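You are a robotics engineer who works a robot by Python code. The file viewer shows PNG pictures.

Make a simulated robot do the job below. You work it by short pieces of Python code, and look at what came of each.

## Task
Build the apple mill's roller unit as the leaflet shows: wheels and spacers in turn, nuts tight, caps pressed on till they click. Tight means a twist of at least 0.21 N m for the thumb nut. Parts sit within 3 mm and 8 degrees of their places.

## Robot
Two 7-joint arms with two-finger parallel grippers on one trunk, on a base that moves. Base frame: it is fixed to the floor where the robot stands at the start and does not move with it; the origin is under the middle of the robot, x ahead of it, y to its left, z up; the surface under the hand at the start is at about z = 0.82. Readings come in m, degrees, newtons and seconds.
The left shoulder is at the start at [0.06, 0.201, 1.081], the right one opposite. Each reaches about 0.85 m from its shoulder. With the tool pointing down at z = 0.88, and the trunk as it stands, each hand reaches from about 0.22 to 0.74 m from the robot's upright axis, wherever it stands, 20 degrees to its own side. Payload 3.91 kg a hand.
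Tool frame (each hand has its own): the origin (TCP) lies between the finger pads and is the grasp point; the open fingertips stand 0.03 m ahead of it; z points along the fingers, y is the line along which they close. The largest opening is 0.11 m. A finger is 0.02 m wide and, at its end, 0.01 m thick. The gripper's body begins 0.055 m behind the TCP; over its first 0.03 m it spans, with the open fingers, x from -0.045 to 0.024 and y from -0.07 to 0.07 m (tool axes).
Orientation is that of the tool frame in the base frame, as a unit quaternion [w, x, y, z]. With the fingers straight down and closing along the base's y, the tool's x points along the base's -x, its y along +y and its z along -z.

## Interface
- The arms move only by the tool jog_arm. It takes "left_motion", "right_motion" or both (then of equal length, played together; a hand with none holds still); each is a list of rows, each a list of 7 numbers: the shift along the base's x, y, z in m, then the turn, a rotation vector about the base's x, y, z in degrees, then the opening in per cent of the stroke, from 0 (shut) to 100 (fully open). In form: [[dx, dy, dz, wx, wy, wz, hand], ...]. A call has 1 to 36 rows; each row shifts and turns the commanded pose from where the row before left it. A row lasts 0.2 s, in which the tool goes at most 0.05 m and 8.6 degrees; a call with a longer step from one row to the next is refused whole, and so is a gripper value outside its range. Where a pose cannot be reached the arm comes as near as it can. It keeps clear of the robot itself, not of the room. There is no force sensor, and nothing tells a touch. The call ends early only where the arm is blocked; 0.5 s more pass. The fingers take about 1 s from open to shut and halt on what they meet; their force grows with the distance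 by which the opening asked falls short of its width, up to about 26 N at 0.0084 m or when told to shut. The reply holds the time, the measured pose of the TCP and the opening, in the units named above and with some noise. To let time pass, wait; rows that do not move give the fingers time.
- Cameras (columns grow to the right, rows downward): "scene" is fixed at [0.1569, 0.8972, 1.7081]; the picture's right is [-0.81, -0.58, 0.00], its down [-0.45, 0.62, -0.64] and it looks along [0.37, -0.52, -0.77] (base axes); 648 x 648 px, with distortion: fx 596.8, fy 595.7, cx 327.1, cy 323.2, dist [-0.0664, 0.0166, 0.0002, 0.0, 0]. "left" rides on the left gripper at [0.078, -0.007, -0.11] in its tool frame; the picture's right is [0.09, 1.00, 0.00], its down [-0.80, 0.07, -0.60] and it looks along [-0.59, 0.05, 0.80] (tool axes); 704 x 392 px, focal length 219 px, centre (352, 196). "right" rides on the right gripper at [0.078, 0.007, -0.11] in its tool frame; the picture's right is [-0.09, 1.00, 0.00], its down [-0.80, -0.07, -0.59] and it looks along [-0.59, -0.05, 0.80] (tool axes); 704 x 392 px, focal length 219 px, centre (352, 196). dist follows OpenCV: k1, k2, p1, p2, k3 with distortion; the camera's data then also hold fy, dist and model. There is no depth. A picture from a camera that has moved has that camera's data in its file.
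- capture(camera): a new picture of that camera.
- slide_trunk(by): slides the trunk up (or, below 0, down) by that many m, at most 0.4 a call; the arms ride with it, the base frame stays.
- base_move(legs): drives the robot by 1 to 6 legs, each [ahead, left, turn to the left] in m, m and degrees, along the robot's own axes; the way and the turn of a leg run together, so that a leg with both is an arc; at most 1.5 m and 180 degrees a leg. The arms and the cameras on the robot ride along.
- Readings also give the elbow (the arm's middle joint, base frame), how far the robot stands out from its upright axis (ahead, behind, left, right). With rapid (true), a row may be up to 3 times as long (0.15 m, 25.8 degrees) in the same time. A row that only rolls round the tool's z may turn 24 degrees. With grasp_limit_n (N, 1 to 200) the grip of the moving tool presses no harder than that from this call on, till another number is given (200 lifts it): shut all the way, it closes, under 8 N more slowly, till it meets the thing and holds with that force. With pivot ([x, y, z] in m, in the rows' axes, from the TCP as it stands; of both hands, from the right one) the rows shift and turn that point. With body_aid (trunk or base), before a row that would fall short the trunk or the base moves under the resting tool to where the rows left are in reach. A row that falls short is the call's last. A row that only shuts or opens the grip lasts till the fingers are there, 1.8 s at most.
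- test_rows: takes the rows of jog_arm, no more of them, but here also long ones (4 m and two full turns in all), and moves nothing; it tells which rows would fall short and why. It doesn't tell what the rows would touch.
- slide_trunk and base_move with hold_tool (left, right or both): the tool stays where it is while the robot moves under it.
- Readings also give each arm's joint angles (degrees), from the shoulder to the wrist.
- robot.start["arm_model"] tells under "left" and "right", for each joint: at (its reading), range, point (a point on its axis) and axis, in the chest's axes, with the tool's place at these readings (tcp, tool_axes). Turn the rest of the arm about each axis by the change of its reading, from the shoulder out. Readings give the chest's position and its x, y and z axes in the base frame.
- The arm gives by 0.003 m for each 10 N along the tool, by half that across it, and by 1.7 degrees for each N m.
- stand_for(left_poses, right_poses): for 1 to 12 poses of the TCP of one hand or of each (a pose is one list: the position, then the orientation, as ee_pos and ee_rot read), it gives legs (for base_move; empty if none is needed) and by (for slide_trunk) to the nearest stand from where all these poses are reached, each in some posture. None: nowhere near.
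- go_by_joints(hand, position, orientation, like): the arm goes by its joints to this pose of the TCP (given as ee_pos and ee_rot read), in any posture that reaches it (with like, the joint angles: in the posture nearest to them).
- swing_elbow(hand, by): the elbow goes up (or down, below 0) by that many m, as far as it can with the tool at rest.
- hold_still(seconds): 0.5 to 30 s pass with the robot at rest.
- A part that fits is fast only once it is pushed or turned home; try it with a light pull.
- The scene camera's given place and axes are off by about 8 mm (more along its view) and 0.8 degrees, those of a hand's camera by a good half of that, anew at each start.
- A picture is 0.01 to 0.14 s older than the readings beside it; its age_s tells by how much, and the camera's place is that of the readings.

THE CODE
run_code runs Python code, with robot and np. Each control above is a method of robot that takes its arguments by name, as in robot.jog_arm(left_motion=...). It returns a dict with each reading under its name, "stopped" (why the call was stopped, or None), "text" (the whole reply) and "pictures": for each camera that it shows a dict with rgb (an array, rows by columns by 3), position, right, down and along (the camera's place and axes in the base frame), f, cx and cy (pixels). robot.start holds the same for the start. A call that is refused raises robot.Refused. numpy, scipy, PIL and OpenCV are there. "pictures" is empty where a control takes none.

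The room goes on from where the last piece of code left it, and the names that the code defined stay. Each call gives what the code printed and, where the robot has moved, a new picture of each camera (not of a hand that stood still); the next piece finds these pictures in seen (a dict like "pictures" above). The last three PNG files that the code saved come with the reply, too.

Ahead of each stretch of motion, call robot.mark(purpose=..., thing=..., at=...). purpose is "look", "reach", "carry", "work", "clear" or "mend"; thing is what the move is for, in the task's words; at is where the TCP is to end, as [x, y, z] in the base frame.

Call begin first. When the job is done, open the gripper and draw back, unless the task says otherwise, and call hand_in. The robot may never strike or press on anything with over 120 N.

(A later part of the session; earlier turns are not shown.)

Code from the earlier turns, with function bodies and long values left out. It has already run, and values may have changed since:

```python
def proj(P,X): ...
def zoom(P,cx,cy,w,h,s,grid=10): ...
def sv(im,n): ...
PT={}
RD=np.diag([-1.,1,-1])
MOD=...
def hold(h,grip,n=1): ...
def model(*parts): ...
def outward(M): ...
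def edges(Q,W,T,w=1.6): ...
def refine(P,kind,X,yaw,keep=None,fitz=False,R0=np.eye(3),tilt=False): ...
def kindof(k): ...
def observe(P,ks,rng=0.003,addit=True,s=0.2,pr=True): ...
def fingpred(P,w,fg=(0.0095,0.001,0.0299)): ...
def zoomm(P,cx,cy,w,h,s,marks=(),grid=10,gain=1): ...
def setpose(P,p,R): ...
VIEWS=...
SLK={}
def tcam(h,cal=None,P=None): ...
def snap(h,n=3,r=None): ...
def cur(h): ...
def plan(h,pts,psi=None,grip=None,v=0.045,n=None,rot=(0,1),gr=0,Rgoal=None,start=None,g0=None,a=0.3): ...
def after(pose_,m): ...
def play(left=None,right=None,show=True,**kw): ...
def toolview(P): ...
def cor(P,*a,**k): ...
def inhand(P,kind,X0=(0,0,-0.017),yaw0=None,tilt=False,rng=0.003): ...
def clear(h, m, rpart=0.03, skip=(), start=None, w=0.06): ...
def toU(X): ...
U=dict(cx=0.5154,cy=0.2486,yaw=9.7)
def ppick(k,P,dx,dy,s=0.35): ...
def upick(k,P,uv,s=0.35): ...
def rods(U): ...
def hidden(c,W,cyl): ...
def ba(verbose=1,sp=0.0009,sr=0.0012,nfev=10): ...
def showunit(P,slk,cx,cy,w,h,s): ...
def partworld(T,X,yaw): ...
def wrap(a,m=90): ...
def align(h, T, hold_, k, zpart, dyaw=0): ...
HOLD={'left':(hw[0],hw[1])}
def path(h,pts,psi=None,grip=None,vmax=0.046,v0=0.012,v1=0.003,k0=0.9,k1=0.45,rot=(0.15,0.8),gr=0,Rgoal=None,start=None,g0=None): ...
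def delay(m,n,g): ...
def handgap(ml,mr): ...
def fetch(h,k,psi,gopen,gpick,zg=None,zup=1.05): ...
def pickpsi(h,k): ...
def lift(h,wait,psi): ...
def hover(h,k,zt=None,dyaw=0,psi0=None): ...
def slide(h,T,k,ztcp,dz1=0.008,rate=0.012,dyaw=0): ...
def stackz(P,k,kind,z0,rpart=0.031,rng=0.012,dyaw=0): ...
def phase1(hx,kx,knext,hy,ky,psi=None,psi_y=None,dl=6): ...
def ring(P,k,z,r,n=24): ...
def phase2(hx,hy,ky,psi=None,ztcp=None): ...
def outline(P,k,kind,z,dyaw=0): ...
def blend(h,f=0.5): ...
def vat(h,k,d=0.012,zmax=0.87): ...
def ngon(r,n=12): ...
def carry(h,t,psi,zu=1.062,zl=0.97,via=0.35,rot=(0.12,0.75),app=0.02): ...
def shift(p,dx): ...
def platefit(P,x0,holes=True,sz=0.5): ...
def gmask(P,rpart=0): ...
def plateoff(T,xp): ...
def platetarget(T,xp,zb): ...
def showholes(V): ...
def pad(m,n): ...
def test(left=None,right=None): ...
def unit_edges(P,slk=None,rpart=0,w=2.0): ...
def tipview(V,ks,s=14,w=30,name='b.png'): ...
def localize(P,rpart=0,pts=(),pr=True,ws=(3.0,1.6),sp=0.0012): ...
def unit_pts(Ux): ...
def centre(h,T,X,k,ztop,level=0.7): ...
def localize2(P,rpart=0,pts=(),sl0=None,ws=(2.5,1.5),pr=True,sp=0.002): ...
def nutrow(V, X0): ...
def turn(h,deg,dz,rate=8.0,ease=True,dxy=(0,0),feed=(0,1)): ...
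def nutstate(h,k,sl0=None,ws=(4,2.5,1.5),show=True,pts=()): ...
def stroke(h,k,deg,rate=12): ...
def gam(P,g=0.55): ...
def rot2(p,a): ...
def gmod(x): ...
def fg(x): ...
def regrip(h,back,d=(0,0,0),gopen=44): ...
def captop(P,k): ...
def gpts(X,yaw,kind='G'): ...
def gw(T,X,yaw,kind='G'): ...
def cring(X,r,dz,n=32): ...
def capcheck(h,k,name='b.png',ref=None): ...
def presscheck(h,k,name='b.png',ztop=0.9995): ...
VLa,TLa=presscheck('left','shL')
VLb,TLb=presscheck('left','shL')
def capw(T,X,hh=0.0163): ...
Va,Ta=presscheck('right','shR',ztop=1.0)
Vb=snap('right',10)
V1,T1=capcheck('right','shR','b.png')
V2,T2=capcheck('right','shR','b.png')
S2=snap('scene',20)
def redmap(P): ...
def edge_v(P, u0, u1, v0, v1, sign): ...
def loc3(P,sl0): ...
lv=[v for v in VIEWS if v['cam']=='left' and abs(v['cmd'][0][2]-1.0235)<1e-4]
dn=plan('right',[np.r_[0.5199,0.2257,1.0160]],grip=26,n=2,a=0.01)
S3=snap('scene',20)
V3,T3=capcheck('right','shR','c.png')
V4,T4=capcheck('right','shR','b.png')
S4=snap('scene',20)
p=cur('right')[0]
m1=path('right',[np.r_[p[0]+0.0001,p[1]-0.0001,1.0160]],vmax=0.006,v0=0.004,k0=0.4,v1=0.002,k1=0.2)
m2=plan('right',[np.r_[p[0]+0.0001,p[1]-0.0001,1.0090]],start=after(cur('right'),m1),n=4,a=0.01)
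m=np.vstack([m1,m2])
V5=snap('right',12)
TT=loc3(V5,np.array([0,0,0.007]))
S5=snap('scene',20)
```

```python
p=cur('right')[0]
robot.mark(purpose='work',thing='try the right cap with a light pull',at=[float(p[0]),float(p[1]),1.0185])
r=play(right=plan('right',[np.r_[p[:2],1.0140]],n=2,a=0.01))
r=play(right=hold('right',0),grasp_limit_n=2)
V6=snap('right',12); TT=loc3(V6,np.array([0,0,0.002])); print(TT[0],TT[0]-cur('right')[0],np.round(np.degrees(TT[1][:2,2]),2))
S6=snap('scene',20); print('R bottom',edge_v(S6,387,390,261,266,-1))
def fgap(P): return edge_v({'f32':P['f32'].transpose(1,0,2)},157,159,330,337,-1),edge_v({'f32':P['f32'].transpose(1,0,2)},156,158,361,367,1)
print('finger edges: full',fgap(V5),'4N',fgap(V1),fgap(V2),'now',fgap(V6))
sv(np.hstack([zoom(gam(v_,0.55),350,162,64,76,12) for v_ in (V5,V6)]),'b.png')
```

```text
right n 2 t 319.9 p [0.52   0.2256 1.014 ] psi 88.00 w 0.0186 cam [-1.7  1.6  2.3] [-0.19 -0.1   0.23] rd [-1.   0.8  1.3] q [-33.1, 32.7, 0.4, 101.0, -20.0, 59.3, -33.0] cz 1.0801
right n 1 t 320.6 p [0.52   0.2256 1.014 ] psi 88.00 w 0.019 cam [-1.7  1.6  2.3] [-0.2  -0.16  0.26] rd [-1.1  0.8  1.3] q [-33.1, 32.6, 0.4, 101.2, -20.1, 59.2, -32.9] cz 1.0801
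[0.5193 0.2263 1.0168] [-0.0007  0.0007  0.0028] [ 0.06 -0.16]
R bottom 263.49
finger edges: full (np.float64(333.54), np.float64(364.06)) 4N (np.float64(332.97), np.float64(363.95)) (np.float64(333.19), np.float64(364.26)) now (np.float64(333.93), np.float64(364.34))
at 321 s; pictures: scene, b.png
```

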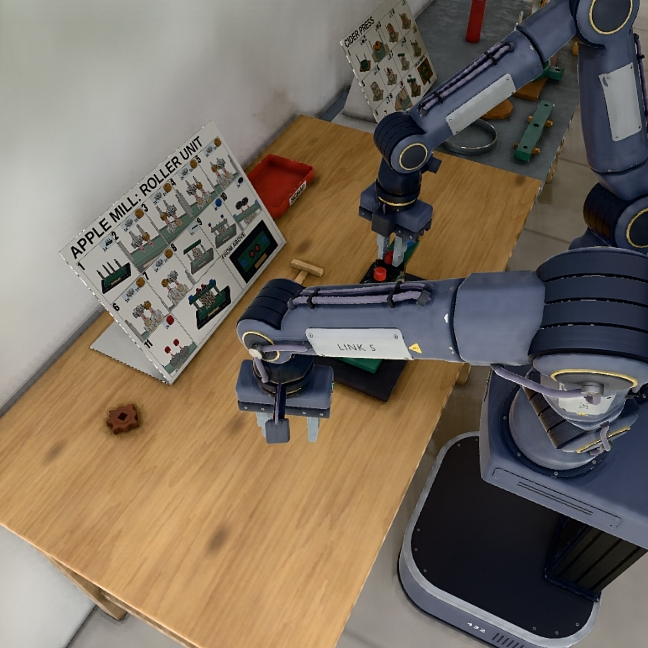

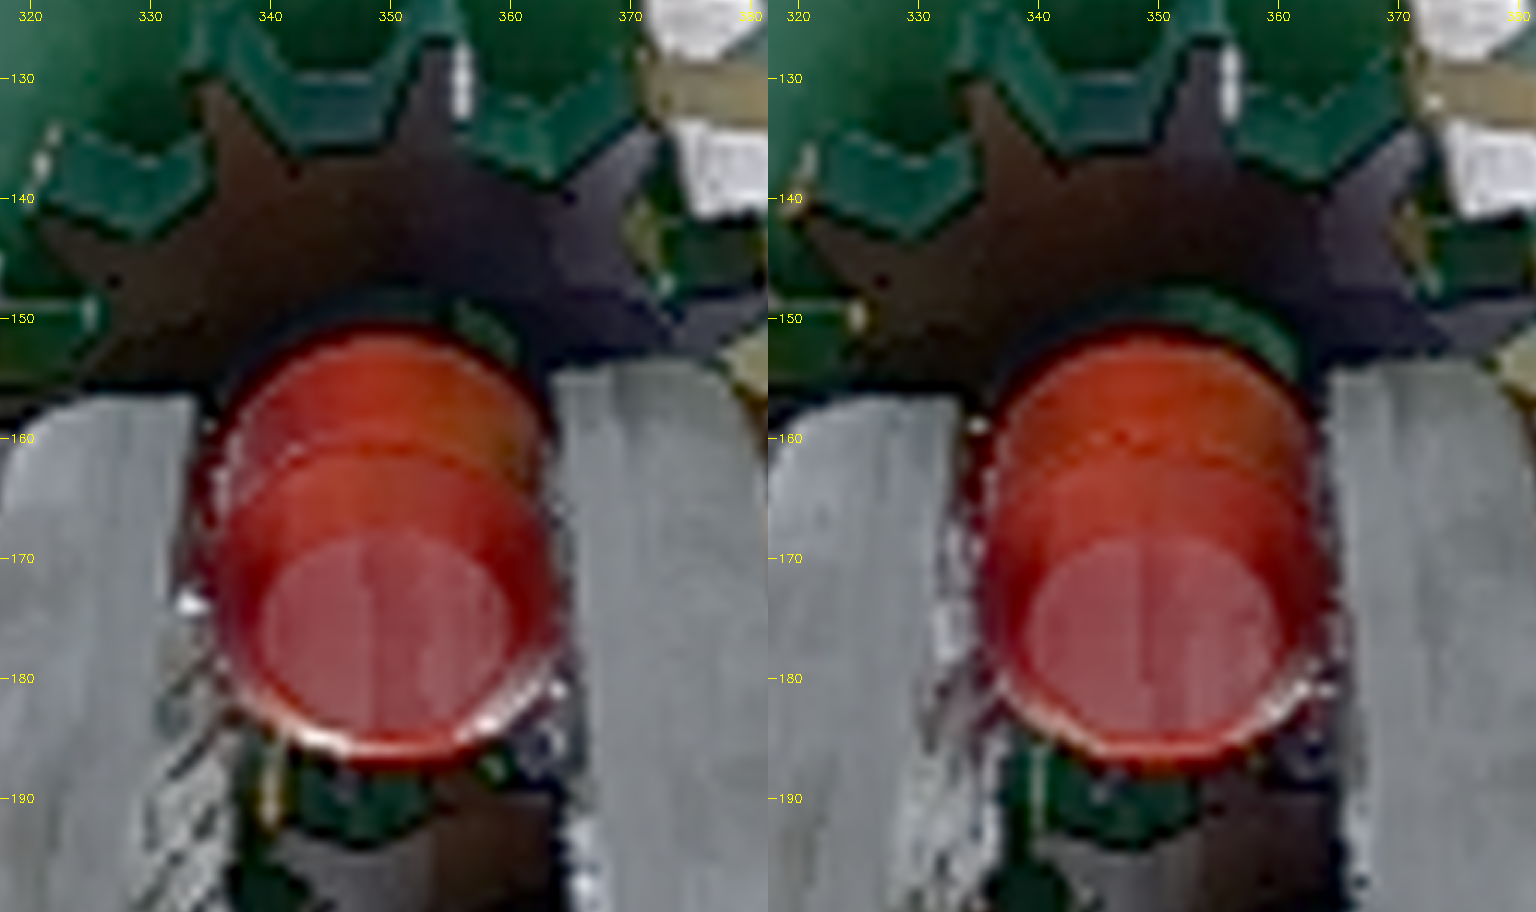

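```python
r=play(right=hold('right',22))
S7=snap('scene',20); print('let go: R bottom',edge_v(S7,387,390,261,266,-1))
r=play(right=hold('right',0),grasp_limit_n=2)
V7=snap('right',12); TT=loc3(V7,np.array([0,0,0.002])); print(TT[0],TT[0]-cur('right')[0]); print([robot.capture(camera='right').get('right_width') for _ in range(4)])
```

```text
right n 1 t 321.6 p [0.52   0.2256 1.014 ] psi 88.00 w 0.0249 cam [-1.2  0.8  0.9] [-0.29 -0.06  0.3 ] rd [-1.3  0.7  2.6] q [-33.1, 32.7, 0.4, 101.2, -20.1, 59.3, -33.0] cz 1.0802
let go: R bottom 263.45
right n 1 t 322.4 p [0.52   0.2256 1.014 ] psi 88.00 w 0.0195 cam [-1.4  1.6  0.9] [-0.06 -0.26  0.35] rd [0.6 0.6 0.6] q [-33.1, 32.7, 0.4, 101.4, -20.3, 58.8, -32.9] cz 1.0801
[0.5193 0.226  1.0155] [-0.0007  0.0004  0.0015]
[None, None, None, None]
at 322 s; pictures: scene
```

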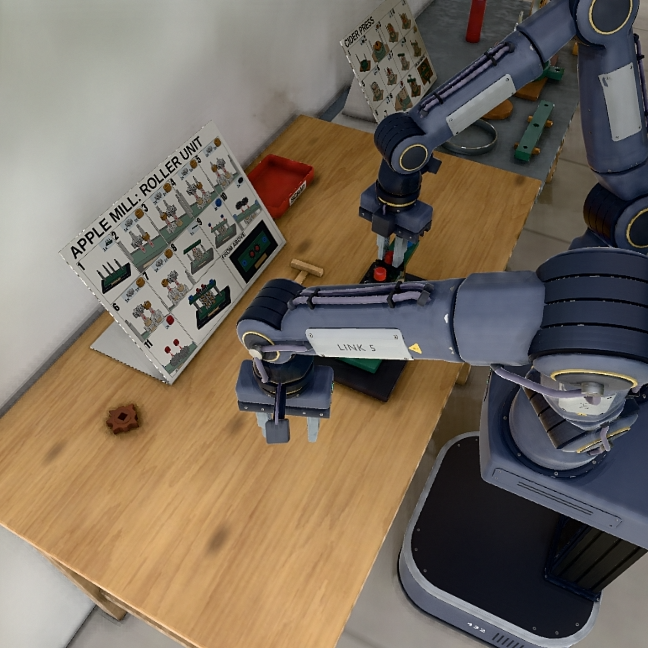

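```python
p=cur('right')[0]
r=play(right=plan('right',[p+[0,0,0.004]],n=4,a=0.01))
V8=snap('right',12); TT=loc3(V8,np.array([0,0,0.001])); print(TT[0],TT[0]-cur('right')[0])
S8=snap('scene',20); print('R bottom',edge_v(S8,387,390,261,266,-1),'L',edge_v(S8,377,381,278,281,-1))
sv(np.hstack([zoom(gam(v_,0.55),350,162,64,76,12) for v_ in (V7,V8)]),'b.png')
sv(np.hstack([zoom(gam(s_,0.6),386,264,40,54,15,grid=5) for s_ in (S7,S8)]),'a.png')
```

```text
right n 4 t 323.8 p [0.52   0.2256 1.018 ] psi 88.00 w 0.0199 cam [-0.6  2.8  0.3] [0.16 0.07 0.31] rd [-0.3 -0.2 -0.7] q [-32.9, 32.5, 0.6, 101.0, -19.8, 59.4, -33.3] cz 1.0802
[0.5191 0.2264 1.0185] [-0.0009  0.0008  0.0005]
R bottom 263.48 L 280.32
at 324 s; pictures: scene, b.png, a.png
```

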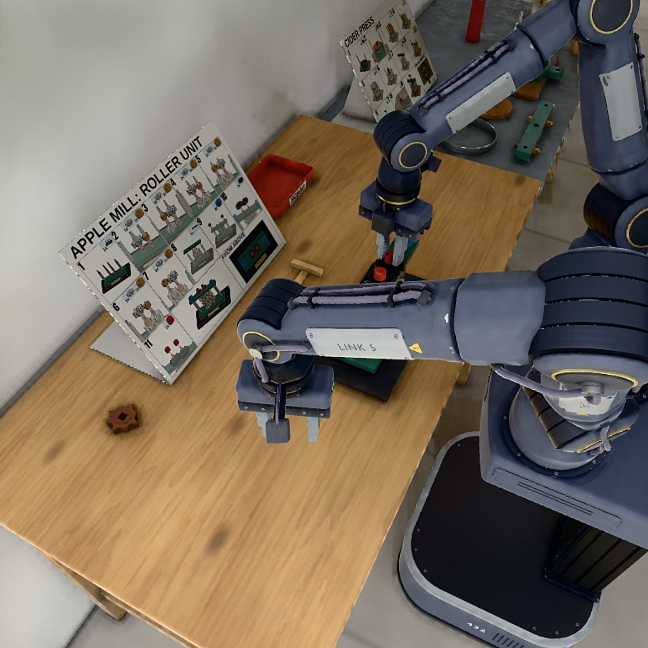

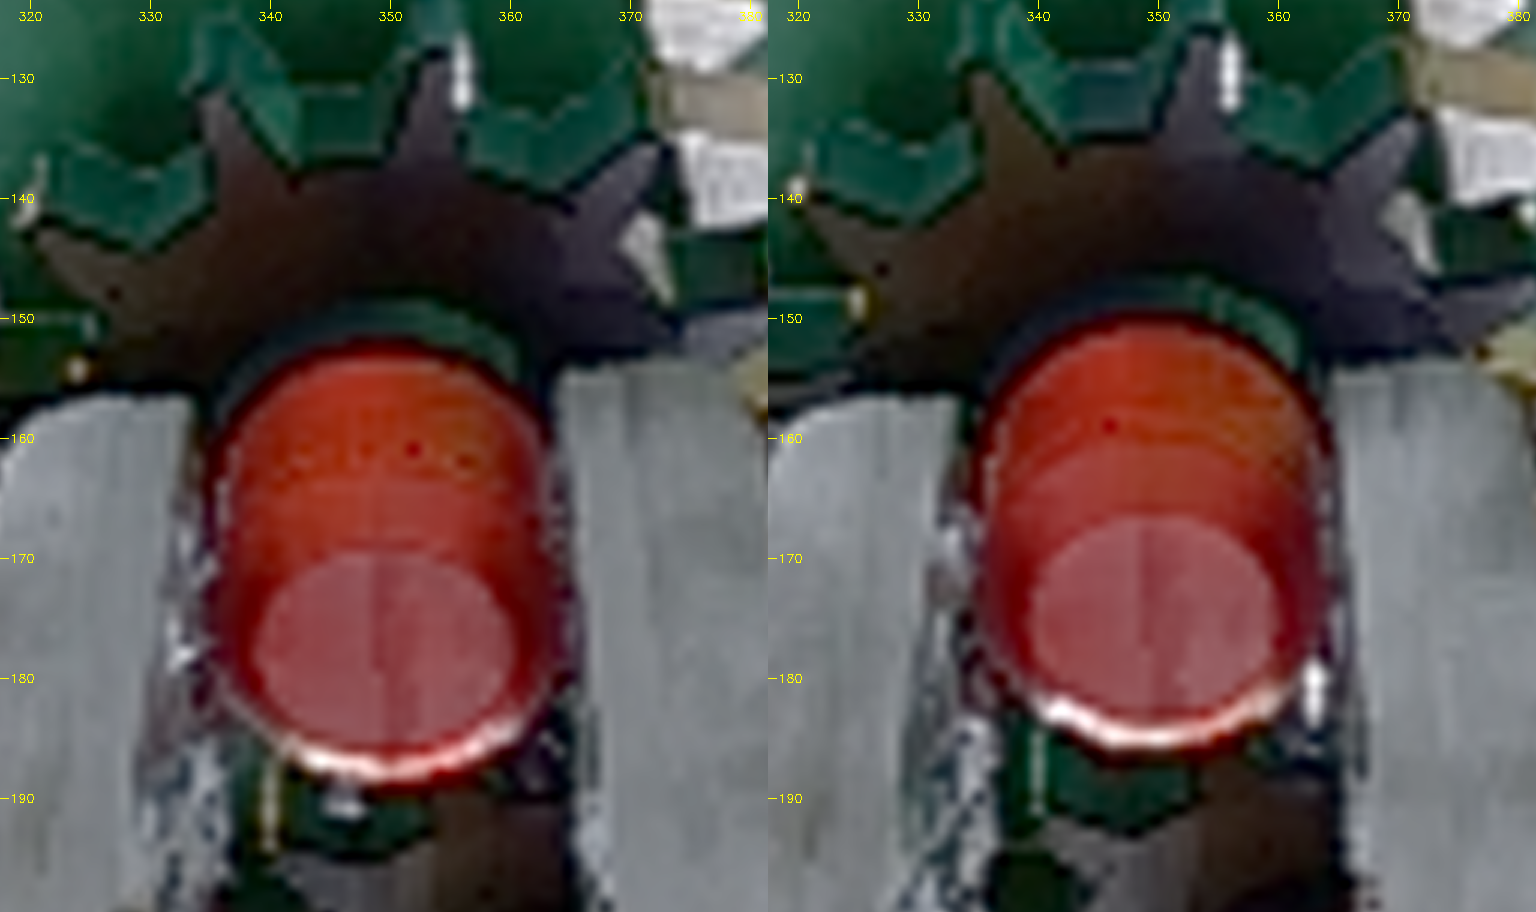

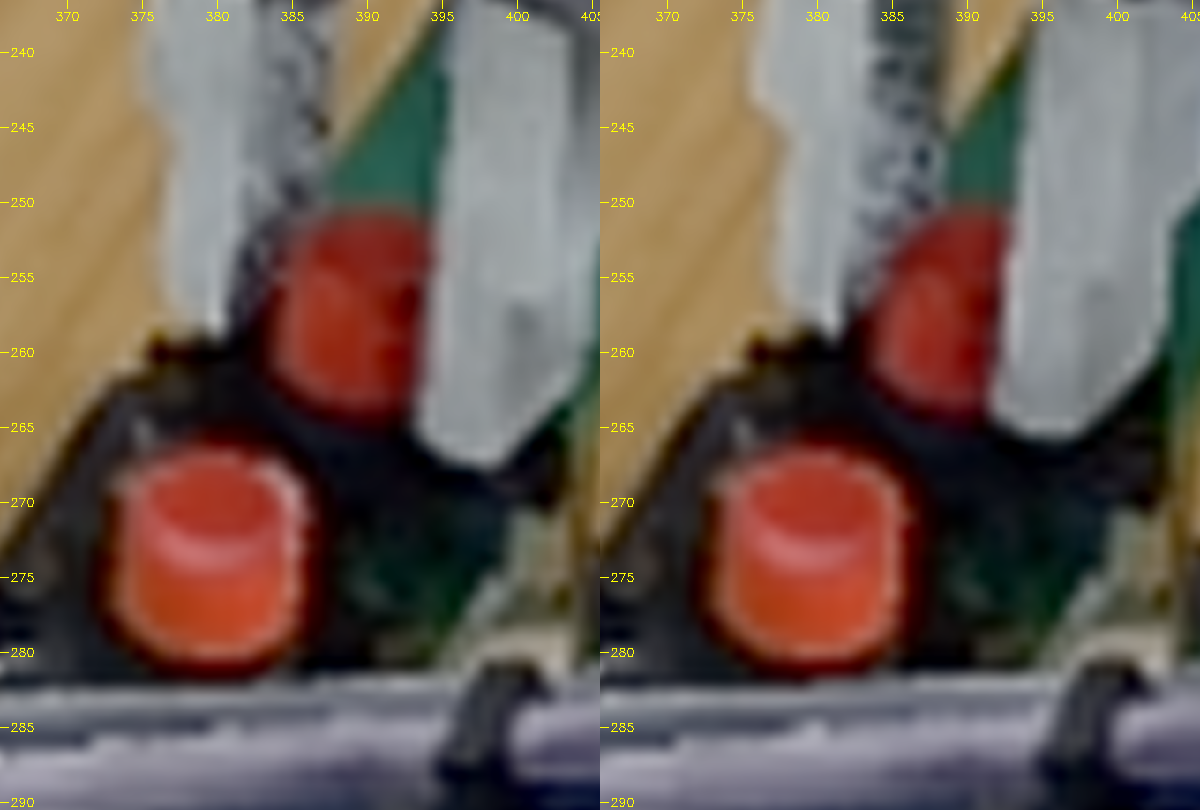

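```python
robot.mark(purpose='clear',thing='right cap',at=cur('right')[0].tolist())
r=play(right=hold('right',50))
V9=snap('right',12); S9=snap('scene',20); print('R bottom',edge_v(S9,387,390,261,266,-1),'L',edge_v(S9,377,381,278,281,-1))
def capz(P,k,z0=0.0):
    c0=P['cmd']; setpose(P,c0[0]+np.array([0,0,z0]),c0[1]); localize2(P,0.03,pr=False); TT=localize2(P,0.03,sl0=SLK[id(P)],pr=False)
    Qw=cor(P,slk=SLK[id(P)]); g=P['f32'].astype(float)[...,1]   # green channel: top face against chamfer
    zs=np.arange(0.996,1.006,0.0001); best=[]
    cu=proj(Qw,[np.r_[PT[k][:2],1.0]])[0]; u=int(round(cu[0]))
    ne=lambda z:proj(Qw,cring(np.r_[PT[k][:2],z],0.0068,0,90))[:,1].min()
    v0=int(round(ne(1.0008)))
    col=g[v0-3:v0+4,u-3:u+4].mean(1); d=np.abs(np.diff(col)); j=int(np.argmax(d[1:-1]))+1; w=d[j-1:j+2]; ve=v0-3+0.5+(w*np.arange(j-1,j+2)).sum()/w.sum()
    z=np.interp(ve,[ne(z) for z in zs],zs); setpose(P,*c0); return TT[0].round(4),round(float(ve),2),round(float(z),4)
for i,v_ in enumerate(VIEWS):
    if i<115: continue
    k='shL' if v_['cam']=='left' else 'shR'
    if np.linalg.norm(v_['cmd'][0][:2]-PT[k][:2])<0.003 and v_['cmd'][0][2]<1.026 and v_['w']>0.015 and (i+1==len(VIEWS) or VIEWS[i+1]['cam']!=v_['cam'] or np.abs(VIEWS[i+1]['cmd'][0]-v_['cmd'][0]).max()>1e-6 or abs(VIEWS[i+1]['w']-v_['w'])>1e-5):
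        z0=float(np.clip(v_['given'][0][2]-v_['cmd'][0][2],-0.002,0.01)); print(i,v_['cam'],'cmd z %.4f'%v_['cmd'][0][2],'w',v_['w'],capz(v_,k,z0))
```

```text
right n 1 t 324.6 p [0.52   0.2256 1.018 ] psi 88.00 w 0.0547 cam [-0.8  1.8  0.7] [0.1  0.07 0.35] rd [0.  1.3 0.9] q [-32.9, 32.4, 0.7, 100.9, -19.8, 59.6, -33.3] cz 1.0802
R bottom 263.46 L 280.36
120 left cmd z 1.0210 w 0.0187 (array([0.5111, 0.2706, 1.0214]), 164.79, 0.9976)
122 left cmd z 1.0109 w 0.0187 (array([0.5114, 0.2704, 1.0167]), 169.71, 1.0005)
124 left cmd z 1.0074 w 0.0188 (array([0.5116, 0.27  , 1.0135]), 171.59, 1.0004)
126 left cmd z 1.0162 w 0.0185 (array([0.5117, 0.2705, 1.017 ]), 171.62, 1.0032)
130 left cmd z 1.0137 w 0.0185 (array([0.5116, 0.2697, 1.0146]), 171.69, 1.0021)
136 left cmd z 1.0169 w 0.0309 (array([0.5105, 0.2707, 1.0168]), 171.1, 1.0012)
138 left cmd z 1.0169 w 0.0195 (array([0.5114, 0.2705, 1.0165]), 170.78, 1.0014)
140 left cmd z 1.0229 w 0.0195 (array([0.5112, 0.2709, 1.021 ]), 168.29, 1.0017)
141 left cmd z 1.0229 w 0.0495 (array([0.5113, 0.2703, 1.0228]), 166.13, 1.0016)
153 right cmd z 1.0154 w 0.0309 (array([0.5194, 0.2262, 1.0166]), 168.29, 1.0004)
155 right cmd z 1.0154 w 0.0194 (array([0.5192, 0.2258, 1.0169]), 168.43, 1.0001)
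157 right cmd z 1.0224 w 0.0193 (array([0.5186, 0.2257, 1.0249]), 163.9, 1.0018)
158 right cmd z 1.0162 w 0.0283 (array([0.5193, 0.2265, 1.018 ]), 167.41, 1.001)
160 right cmd z 1.0162 w 0.0185 (array([0.5187, 0.2262, 1.0185]), 167.43, 1.001)
164 right cmd z 1.0092 w 0.0188 (array([0.5193, 0.2262, 1.017 ]), 167.84, 1.0002)
165 right cmd z 1.0142 w 0.0186 (array([0.5193, 0.2264, 1.0168]), 168.46, 1.0011)
167 right cmd z 1.0142 w 0.019 (array([0.5193, 0.2263, 1.0168]), 168.54, 1.001)
168 right cmd z 1.0142 w 0.0249 (array([0.5188, 0.2257, 1.016 ]), 169.48, 1.0003)
170 right cmd z 1.0142 w 0.0195 (array([0.5193, 0.226 , 1.0154]), 169.36, 1.0002)
172 right cmd z 1.0182 w 0.0199 (array([0.5193, 0.2264, 1.0184]), 166.36, 1.0)
174 right cmd z 1.0182 w 0.0547 (array([0.5188, 0.2265, 1.0193]), 165.75, 1.0002)
at 325 s; pictures: scene, right
```

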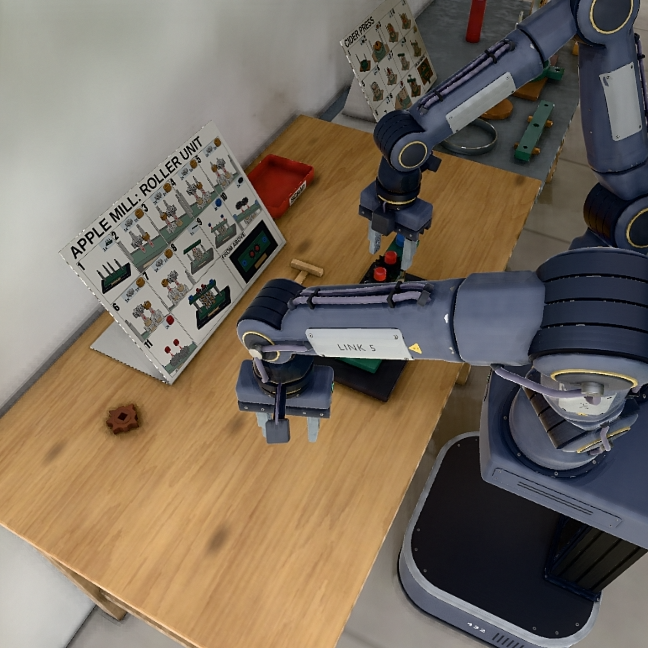

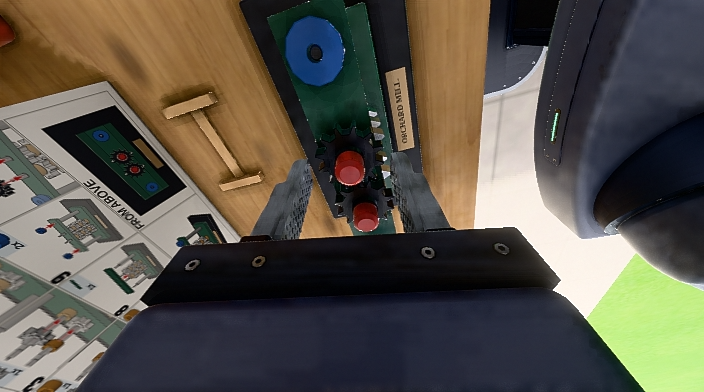

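```python
V9=snap('right',30); TT=localize2(V9,0.03); TT=localize2(V9,0.03,sl0=SLK[id(V9)]); Qw=cor(V9,slk=SLK[id(V9)])
def capm(k,z,hh=0.016): 
    X=np.r_[PT[k][:2],z]; return np.vstack([cring(X,0.0067,0,24),cring(X,0.0099,-0.0036,24),cring(X,0.0099,-hh,24)])
Vg=gam(V9,0.5)
mk=proj(Qw,np.vstack([capm('shL',1.0002),capm('shR',1.0002)]+[gpts(np.r_[PT[k][:2],0.9837],U['yaw'])[MOD['G'][2]!=1] for k in ('shL','shR')]))
sv(np.hstack([zoomm(Vg,363,212,56,56,14,mk,grid=5),zoom(Vg,363,212,56,56,14,grid=5)]),'a.png')
sv(np.hstack([zoomm(Vg,350,160,60,66,12,mk,grid=5),zoom(Vg,350,160,60,66,12,grid=5)]),'b.png')
for k in ('shL','shR'):
    X=np.r_[PT[k][:2],1.0]; a=proj(Qw,[X,X+[0,0,0.001],X+[0,0.001,0],X+[0.001,0,0]]); print(k,a[0],a[1:]-a[0])
    a=proj(cor(S9),[X,X+[0,0,0.001],X+[0,0.001,0],X+[0.001,0,0]]); print(' scene',a[0],a[1:]-a[0])
print(np.unique(MOD['G'][2],return_counts=True))
```

```text
loc right [-0.89  0.9   1.07] [0.05 0.18 0.32] n 135 med 0.07 sd [0.31 0.25 0.38] 0.1
loc right [-1.2   0.92  1.25] [0.03 0.09 0.32] n 150 med 0.09 sd [0.23 0.25 0.37] 0.09
shL [365.5576 223.1974] [[ 0.0666  0.8922]
 [ 0.0917  0.9221]
 [-1.2738  0.1031]]
 scene [379.9199 270.0329] [[ 0.0381 -0.4234]
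 [-0.3259  0.3396]
 [-0.5    -0.2492]]
shR [349.2169 174.7063] [[-0.0121  0.7852]
 [ 0.1746  1.2852]
 [-1.4971  0.1428]]
 scene [390.5627 253.2457] [[ 0.0448 -0.4245]
 [-0.3117  0.3218]
 [-0.4908 -0.2365]]
(array([0, 1, 2]), array([84, 48, 36]))
at 325 s; pictures: a.png, b.png
```

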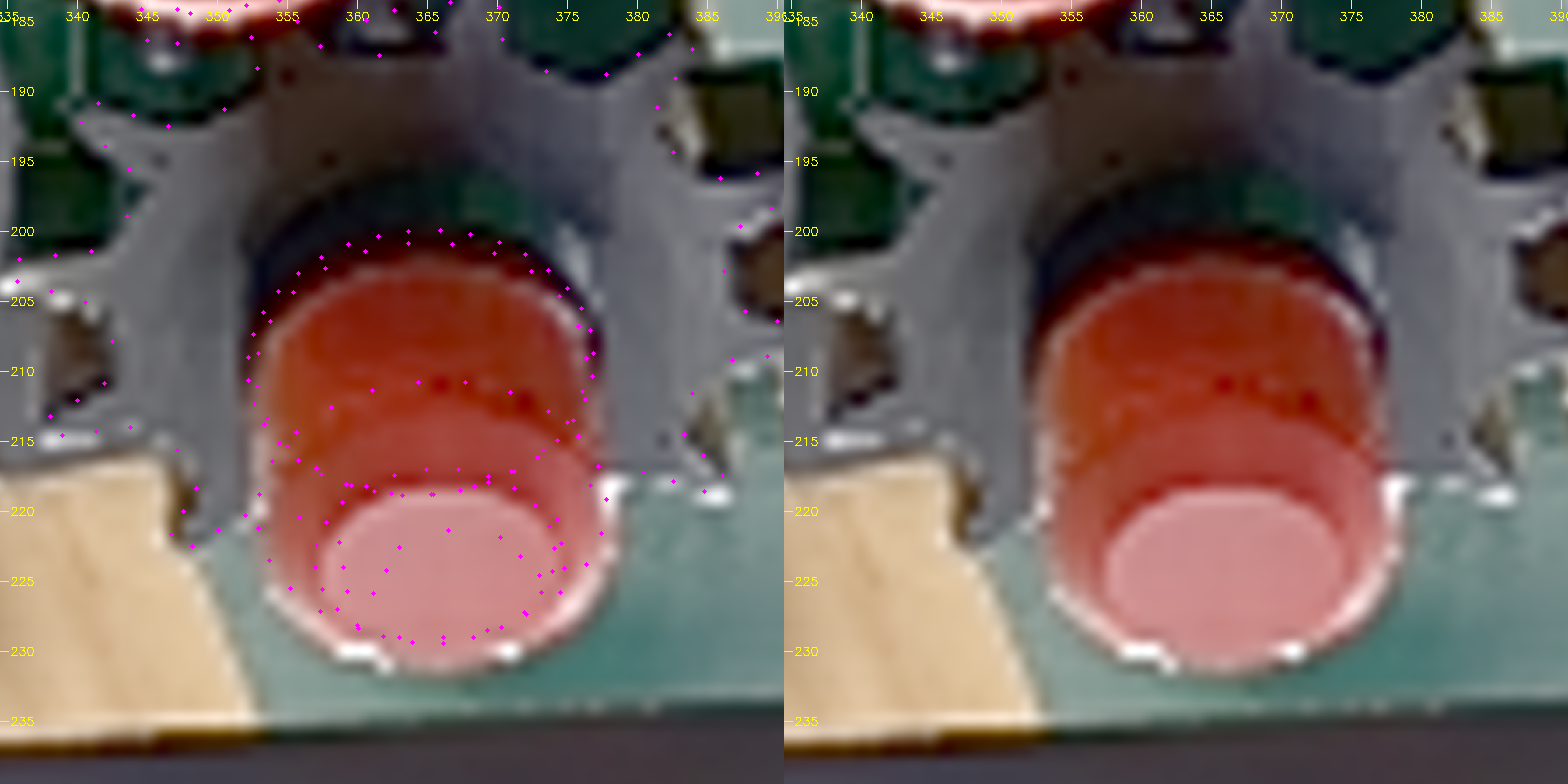

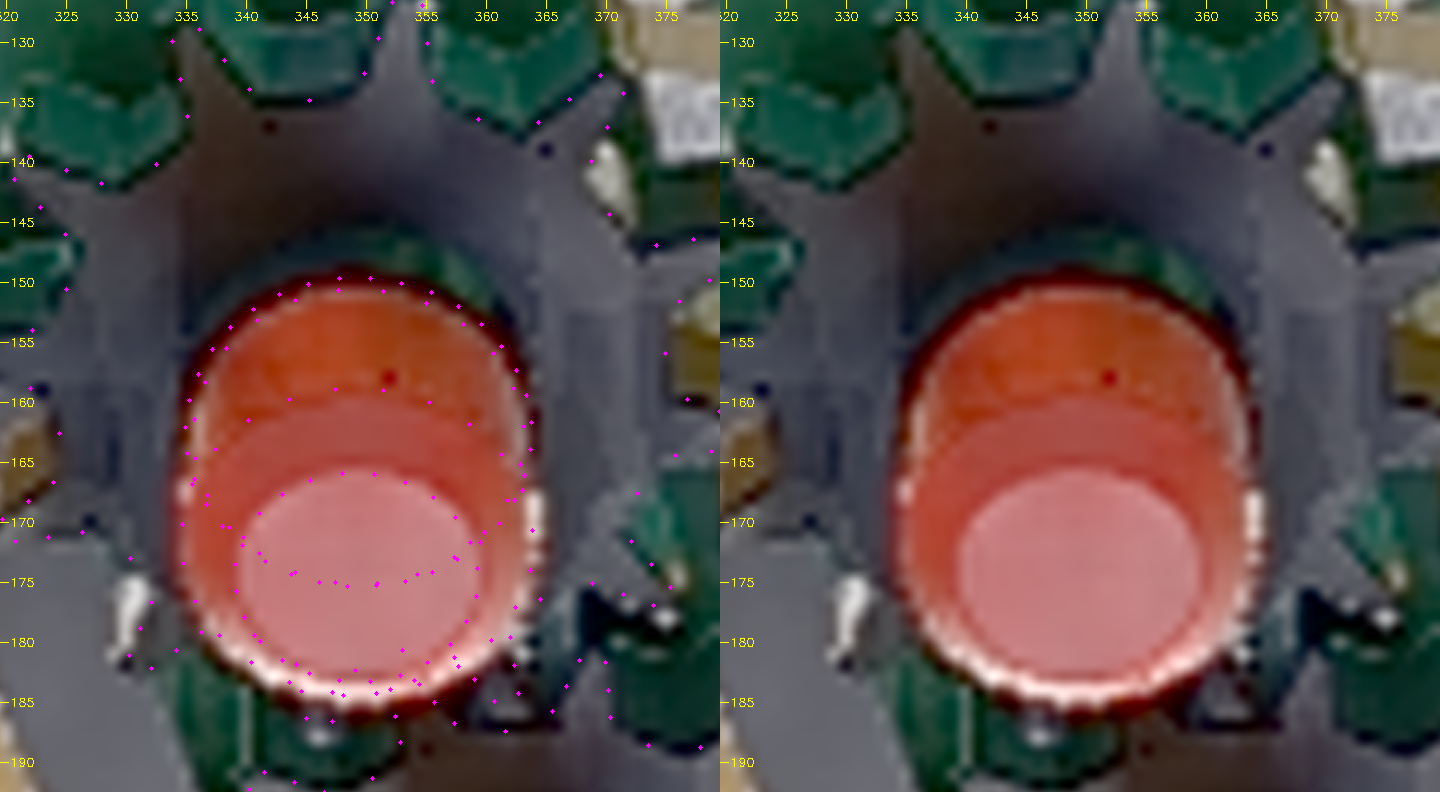

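```python
p=cur('right')[0]; g=np.array([0.5122,0.2704,1.0165])
m=path('right',[np.r_[(p[:2]+g[:2])/2,1.021],g],grip=34,vmax=0.015,v0=0.008,k0=0.5,v1=0.003,k1=0.5,gr=0.6); print(np.round(m,4)); test(None,m)
robot.mark(purpose='mend',thing='left cap, not clicked home',at=g.tolist())
r=play(right=m)
HOLD['right']=(np.array([0.0,0,-0.0170]),0)
Vm=snap('right',20); TT=loc3(Vm,np.array([0,0,0.0015])); print(TT[0],TT[0]-cur('right')[0],np.round(np.degrees(TT[1][:2,2]),2))
print(capz(Vm,'shL',0.0015))
TT=localize2(Vm,0.03); Qw=cor(Vm,slk=SLK[id(Vm)]); Vg=gam(Vm,0.5)
mk=proj(Qw,np.vstack([capm('shL',1.0002),capm('shR',1.0002)]+[gpts(np.r_[PT[k][:2],0.9837],U['yaw'])[MOD['G'][2]!=1] for k in ('shL','shR')]))
sv(np.hstack([zoomm(Vg,346,142,66,110,10,mk,grid=5),zoom(Vg,346,142,66,110,10,grid=5)]),'b.png')
Sm=snap('scene',20); print('R bottom',edge_v(Sm,387,390,261,266,-1),'L',edge_v(Sm,377,381,278,281,-1),edge_v(Sm,378,382,264,268,1))
sv(zoom(gam(Sm,0.6),384,264,50,54,15,grid=5),'a.png')
```

```text
[[-0.0018  0.0102  0.001   0.      0.      0.     50.    ]
 [-0.0025  0.0143  0.0001  0.      0.      0.     50.    ]
 [-0.0018  0.0103 -0.0009  0.      0.      0.     34.    ]
 [-0.0011  0.0062 -0.0009  0.      0.      0.     34.    ]
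 [-0.0007  0.0038 -0.0007  0.      0.      0.     34.    ]]
right n 5 t 326.7 p [0.5122 0.2704 1.0165] psi 88.00 w 0.0386 cam [-0.   0.8  0.1] [-0.1   0.08  0.2 ] rd [ 1.   0.1 -0.5] q [-36.8, 37.7, 1.7, 95.6, -19.3, 61.1, -28.9] cz 1.0802
[0.5125 0.2706 1.0181] [0.0003 0.0002 0.0016] [-0.08 -0.01]
(array([0.5125, 0.2706, 1.0181]), 168.68, 1.001)
loc right [-0.01  0.21  1.71] [0.03 0.04 0.23] n 160 med 0.09 sd [0.24 0.6  0.35] 0.1
R bottom 263.05 L 280.37 266.55
at 327 s; pictures: scene, right, b.png, a.png
```

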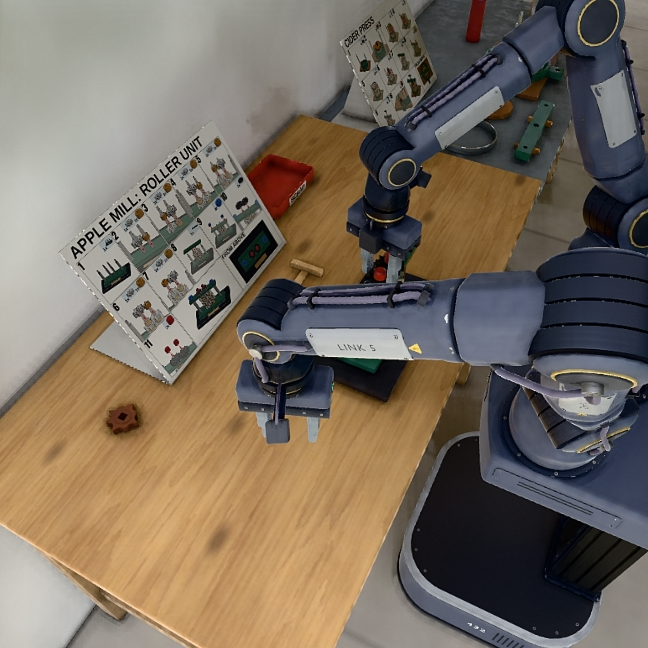

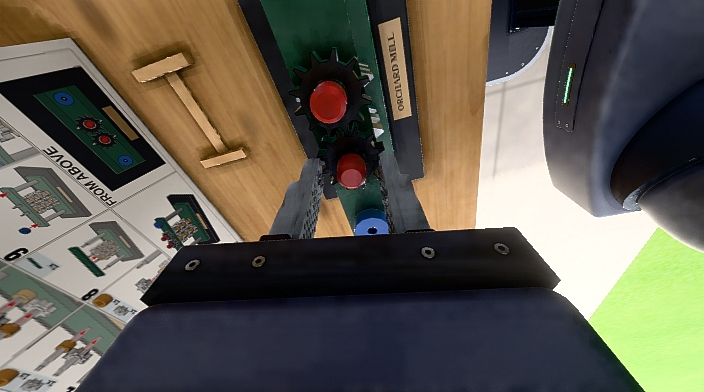

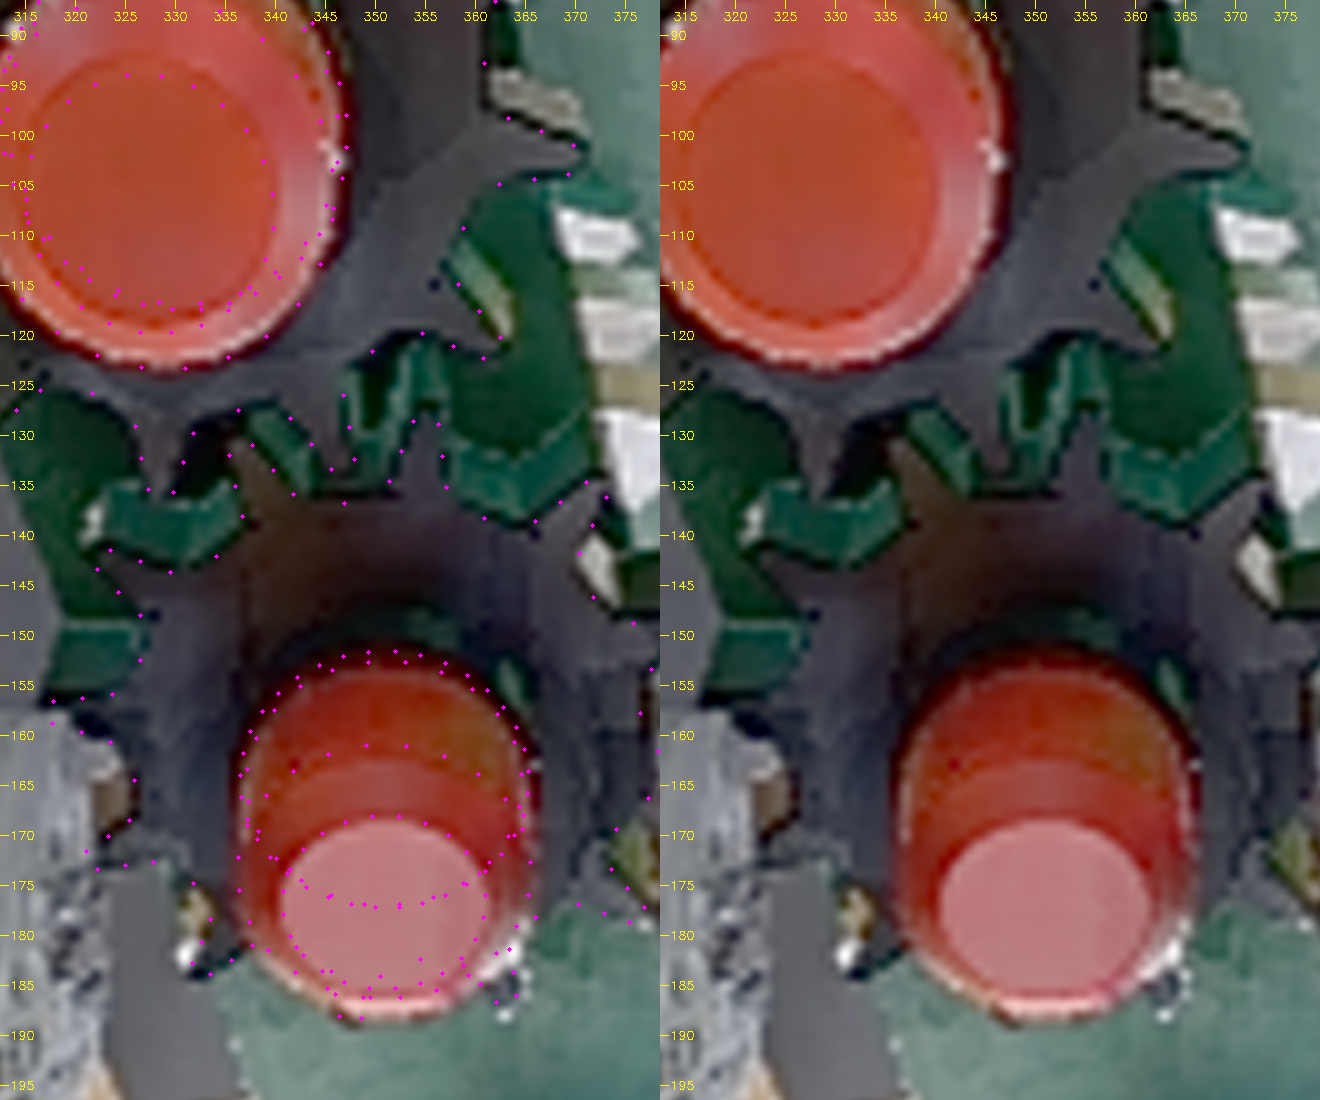

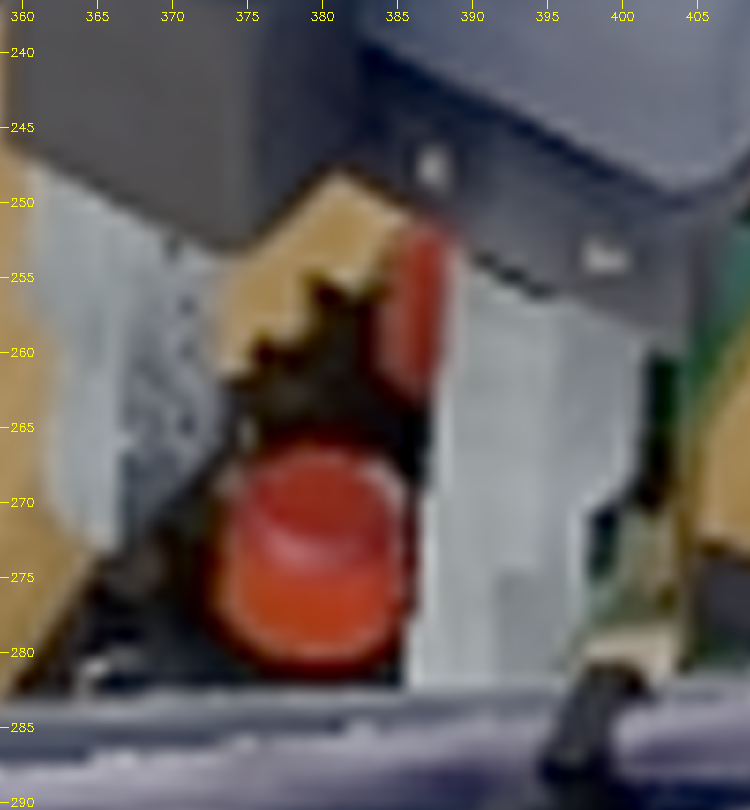

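```python
p=cur('right')[0]
m=np.vstack([plan('right',[p+[-0.0008,0.0002,-0.0005]],n=1),hold('right',0)])
r=play(right=m,grasp_limit_n=200)
Vn=snap('right',20); TT=loc3(Vn,np.array([0,0,0.0015])); print(TT[0],TT[0]-cur('right')[0],np.round(np.degrees(TT[1][:2,2]),2))
print(capz(Vn,'shL',0.0015))
Sn=snap('scene',20); print('L',edge_v(Sn,377,380,278,281,-1),edge_v(Sn,378,381,264,268,1),' before',edge_v(Sm,377,380,278,281,-1),edge_v(Sm,378,381,264,268,1))
sv(np.hstack([zoom(gam(v_,0.55),350,160,64,76,12) for v_ in (Vm,Vn)]),'b.png')
sv(np.hstack([zoom(gam(s_,0.6),382,268,40,44,16,grid=5) for s_ in (Sm,Sn)]),'a.png')
```

```text
right n 2 t 327.5 p [0.5114 0.2706 1.016 ] psi 88.00 w 0.0188 cam [-0.1  1.   0.6] [-0.26  0.16  0.26] rd [-0.4  0.9  1.4] q [-36.9, 37.5, 1.7, 95.8, -19.3, 61.1, -28.8] cz 1.0802
[0.5118 0.2704 1.018 ] [ 0.0004 -0.0002  0.002 ] [-0.16 -0.06]
(array([0.5118, 0.2704, 1.018 ]), 169.1, 1.001)
L 280.36 266.0  before 280.35 266.43
at 328 s; pictures: scene, right, b.png, a.png
```

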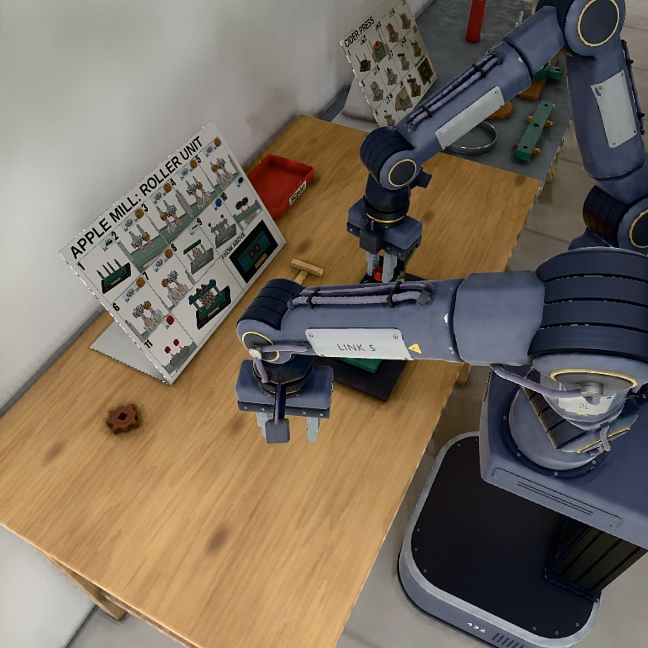

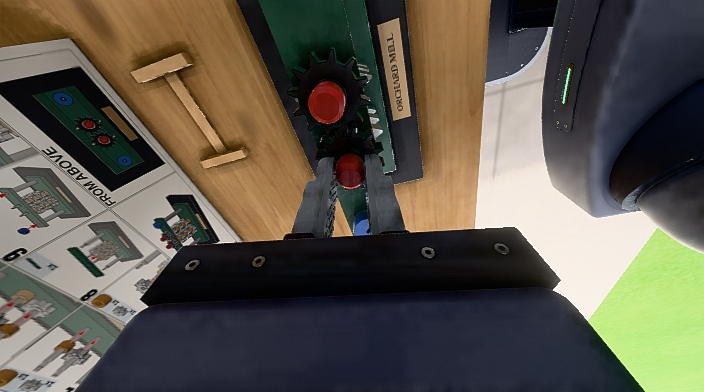

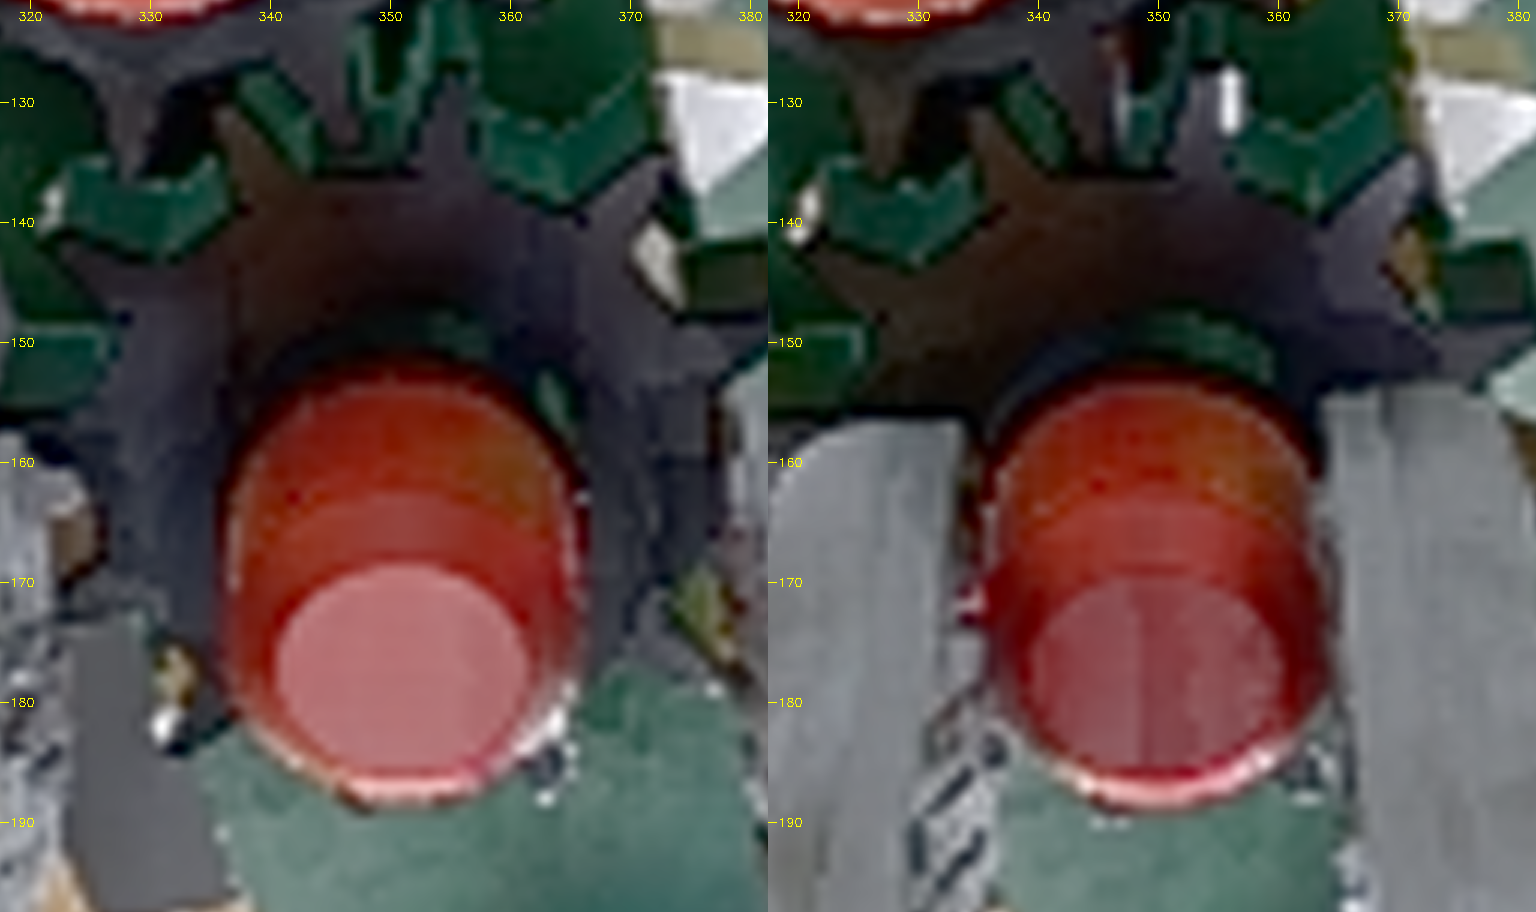

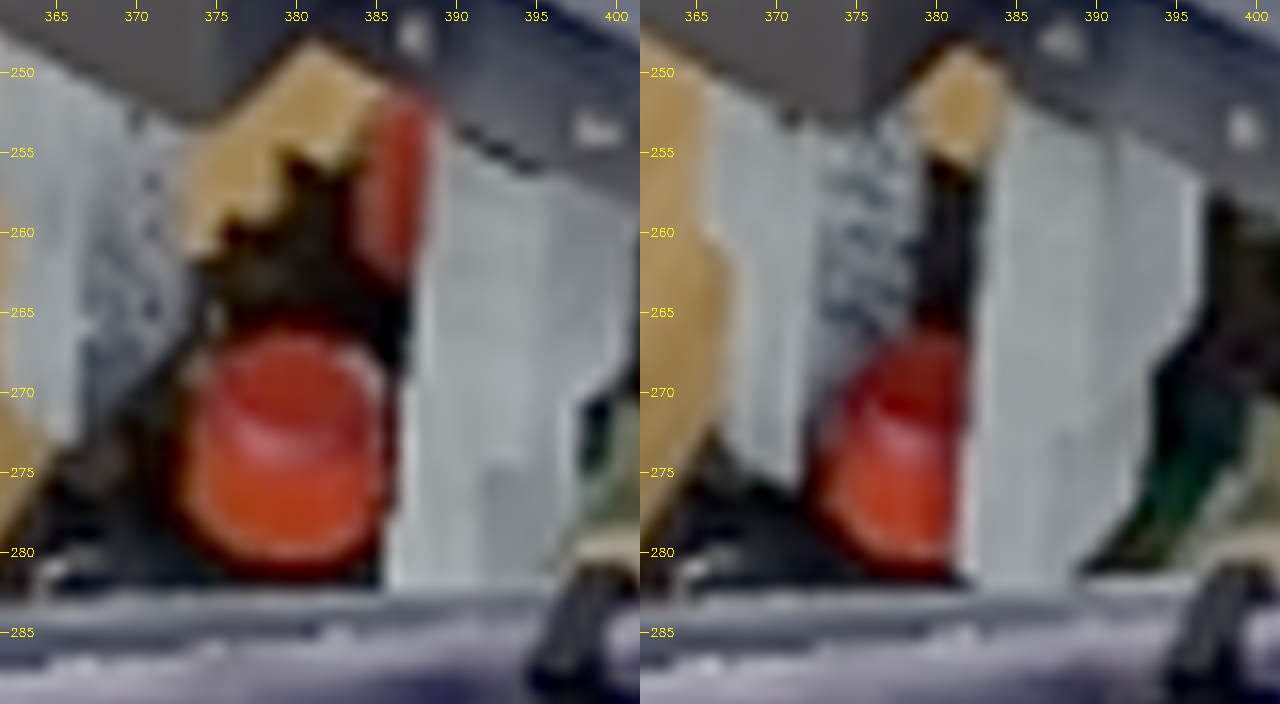

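```python
p=cur('right')[0]
robot.mark(purpose='mend',thing='lift the left cap clear of its pin',at=(p+[0,0,0.023]).tolist())
r=play(right=plan('right',[p+[0,0,0.003]],n=2,a=0.01))
Vo=snap('right',20); TT=loc3(Vo,np.array([0,0,0.000])); print(TT[0],TT[0]-cur('right')[0],np.round(np.degrees(TT[1][:2,2]),2))
So=snap('scene',20); print('L',edge_v(So,377,380,276,281,-1))
sv(np.hstack([zoom(gam(v_,0.55),350,160,64,76,12) for v_ in (Vn,Vo)]),'b.png')
sv(np.hstack([zoom(gam(s_,0.6),382,268,40,44,16,grid=5) for s_ in (Sn,So)]),'a.png')
```

```text
right n 2 t 328.0 p [0.5114 0.2706 1.019 ] psi 88.00 w 0.0188 cam [-0.   1.  -2.5] [-0.3   0.2   0.25] rd [-0.4  0.9 -1.6] q [-37.0, 37.5, 1.7, 95.8, -19.3, 61.2, -28.8] cz 1.08
[0.5118 0.2703 1.0181] [ 0.0004 -0.0003 -0.0009] [-0.19 -0.09]
L 280.36
at 328 s; pictures: scene, b.png, a.png
```

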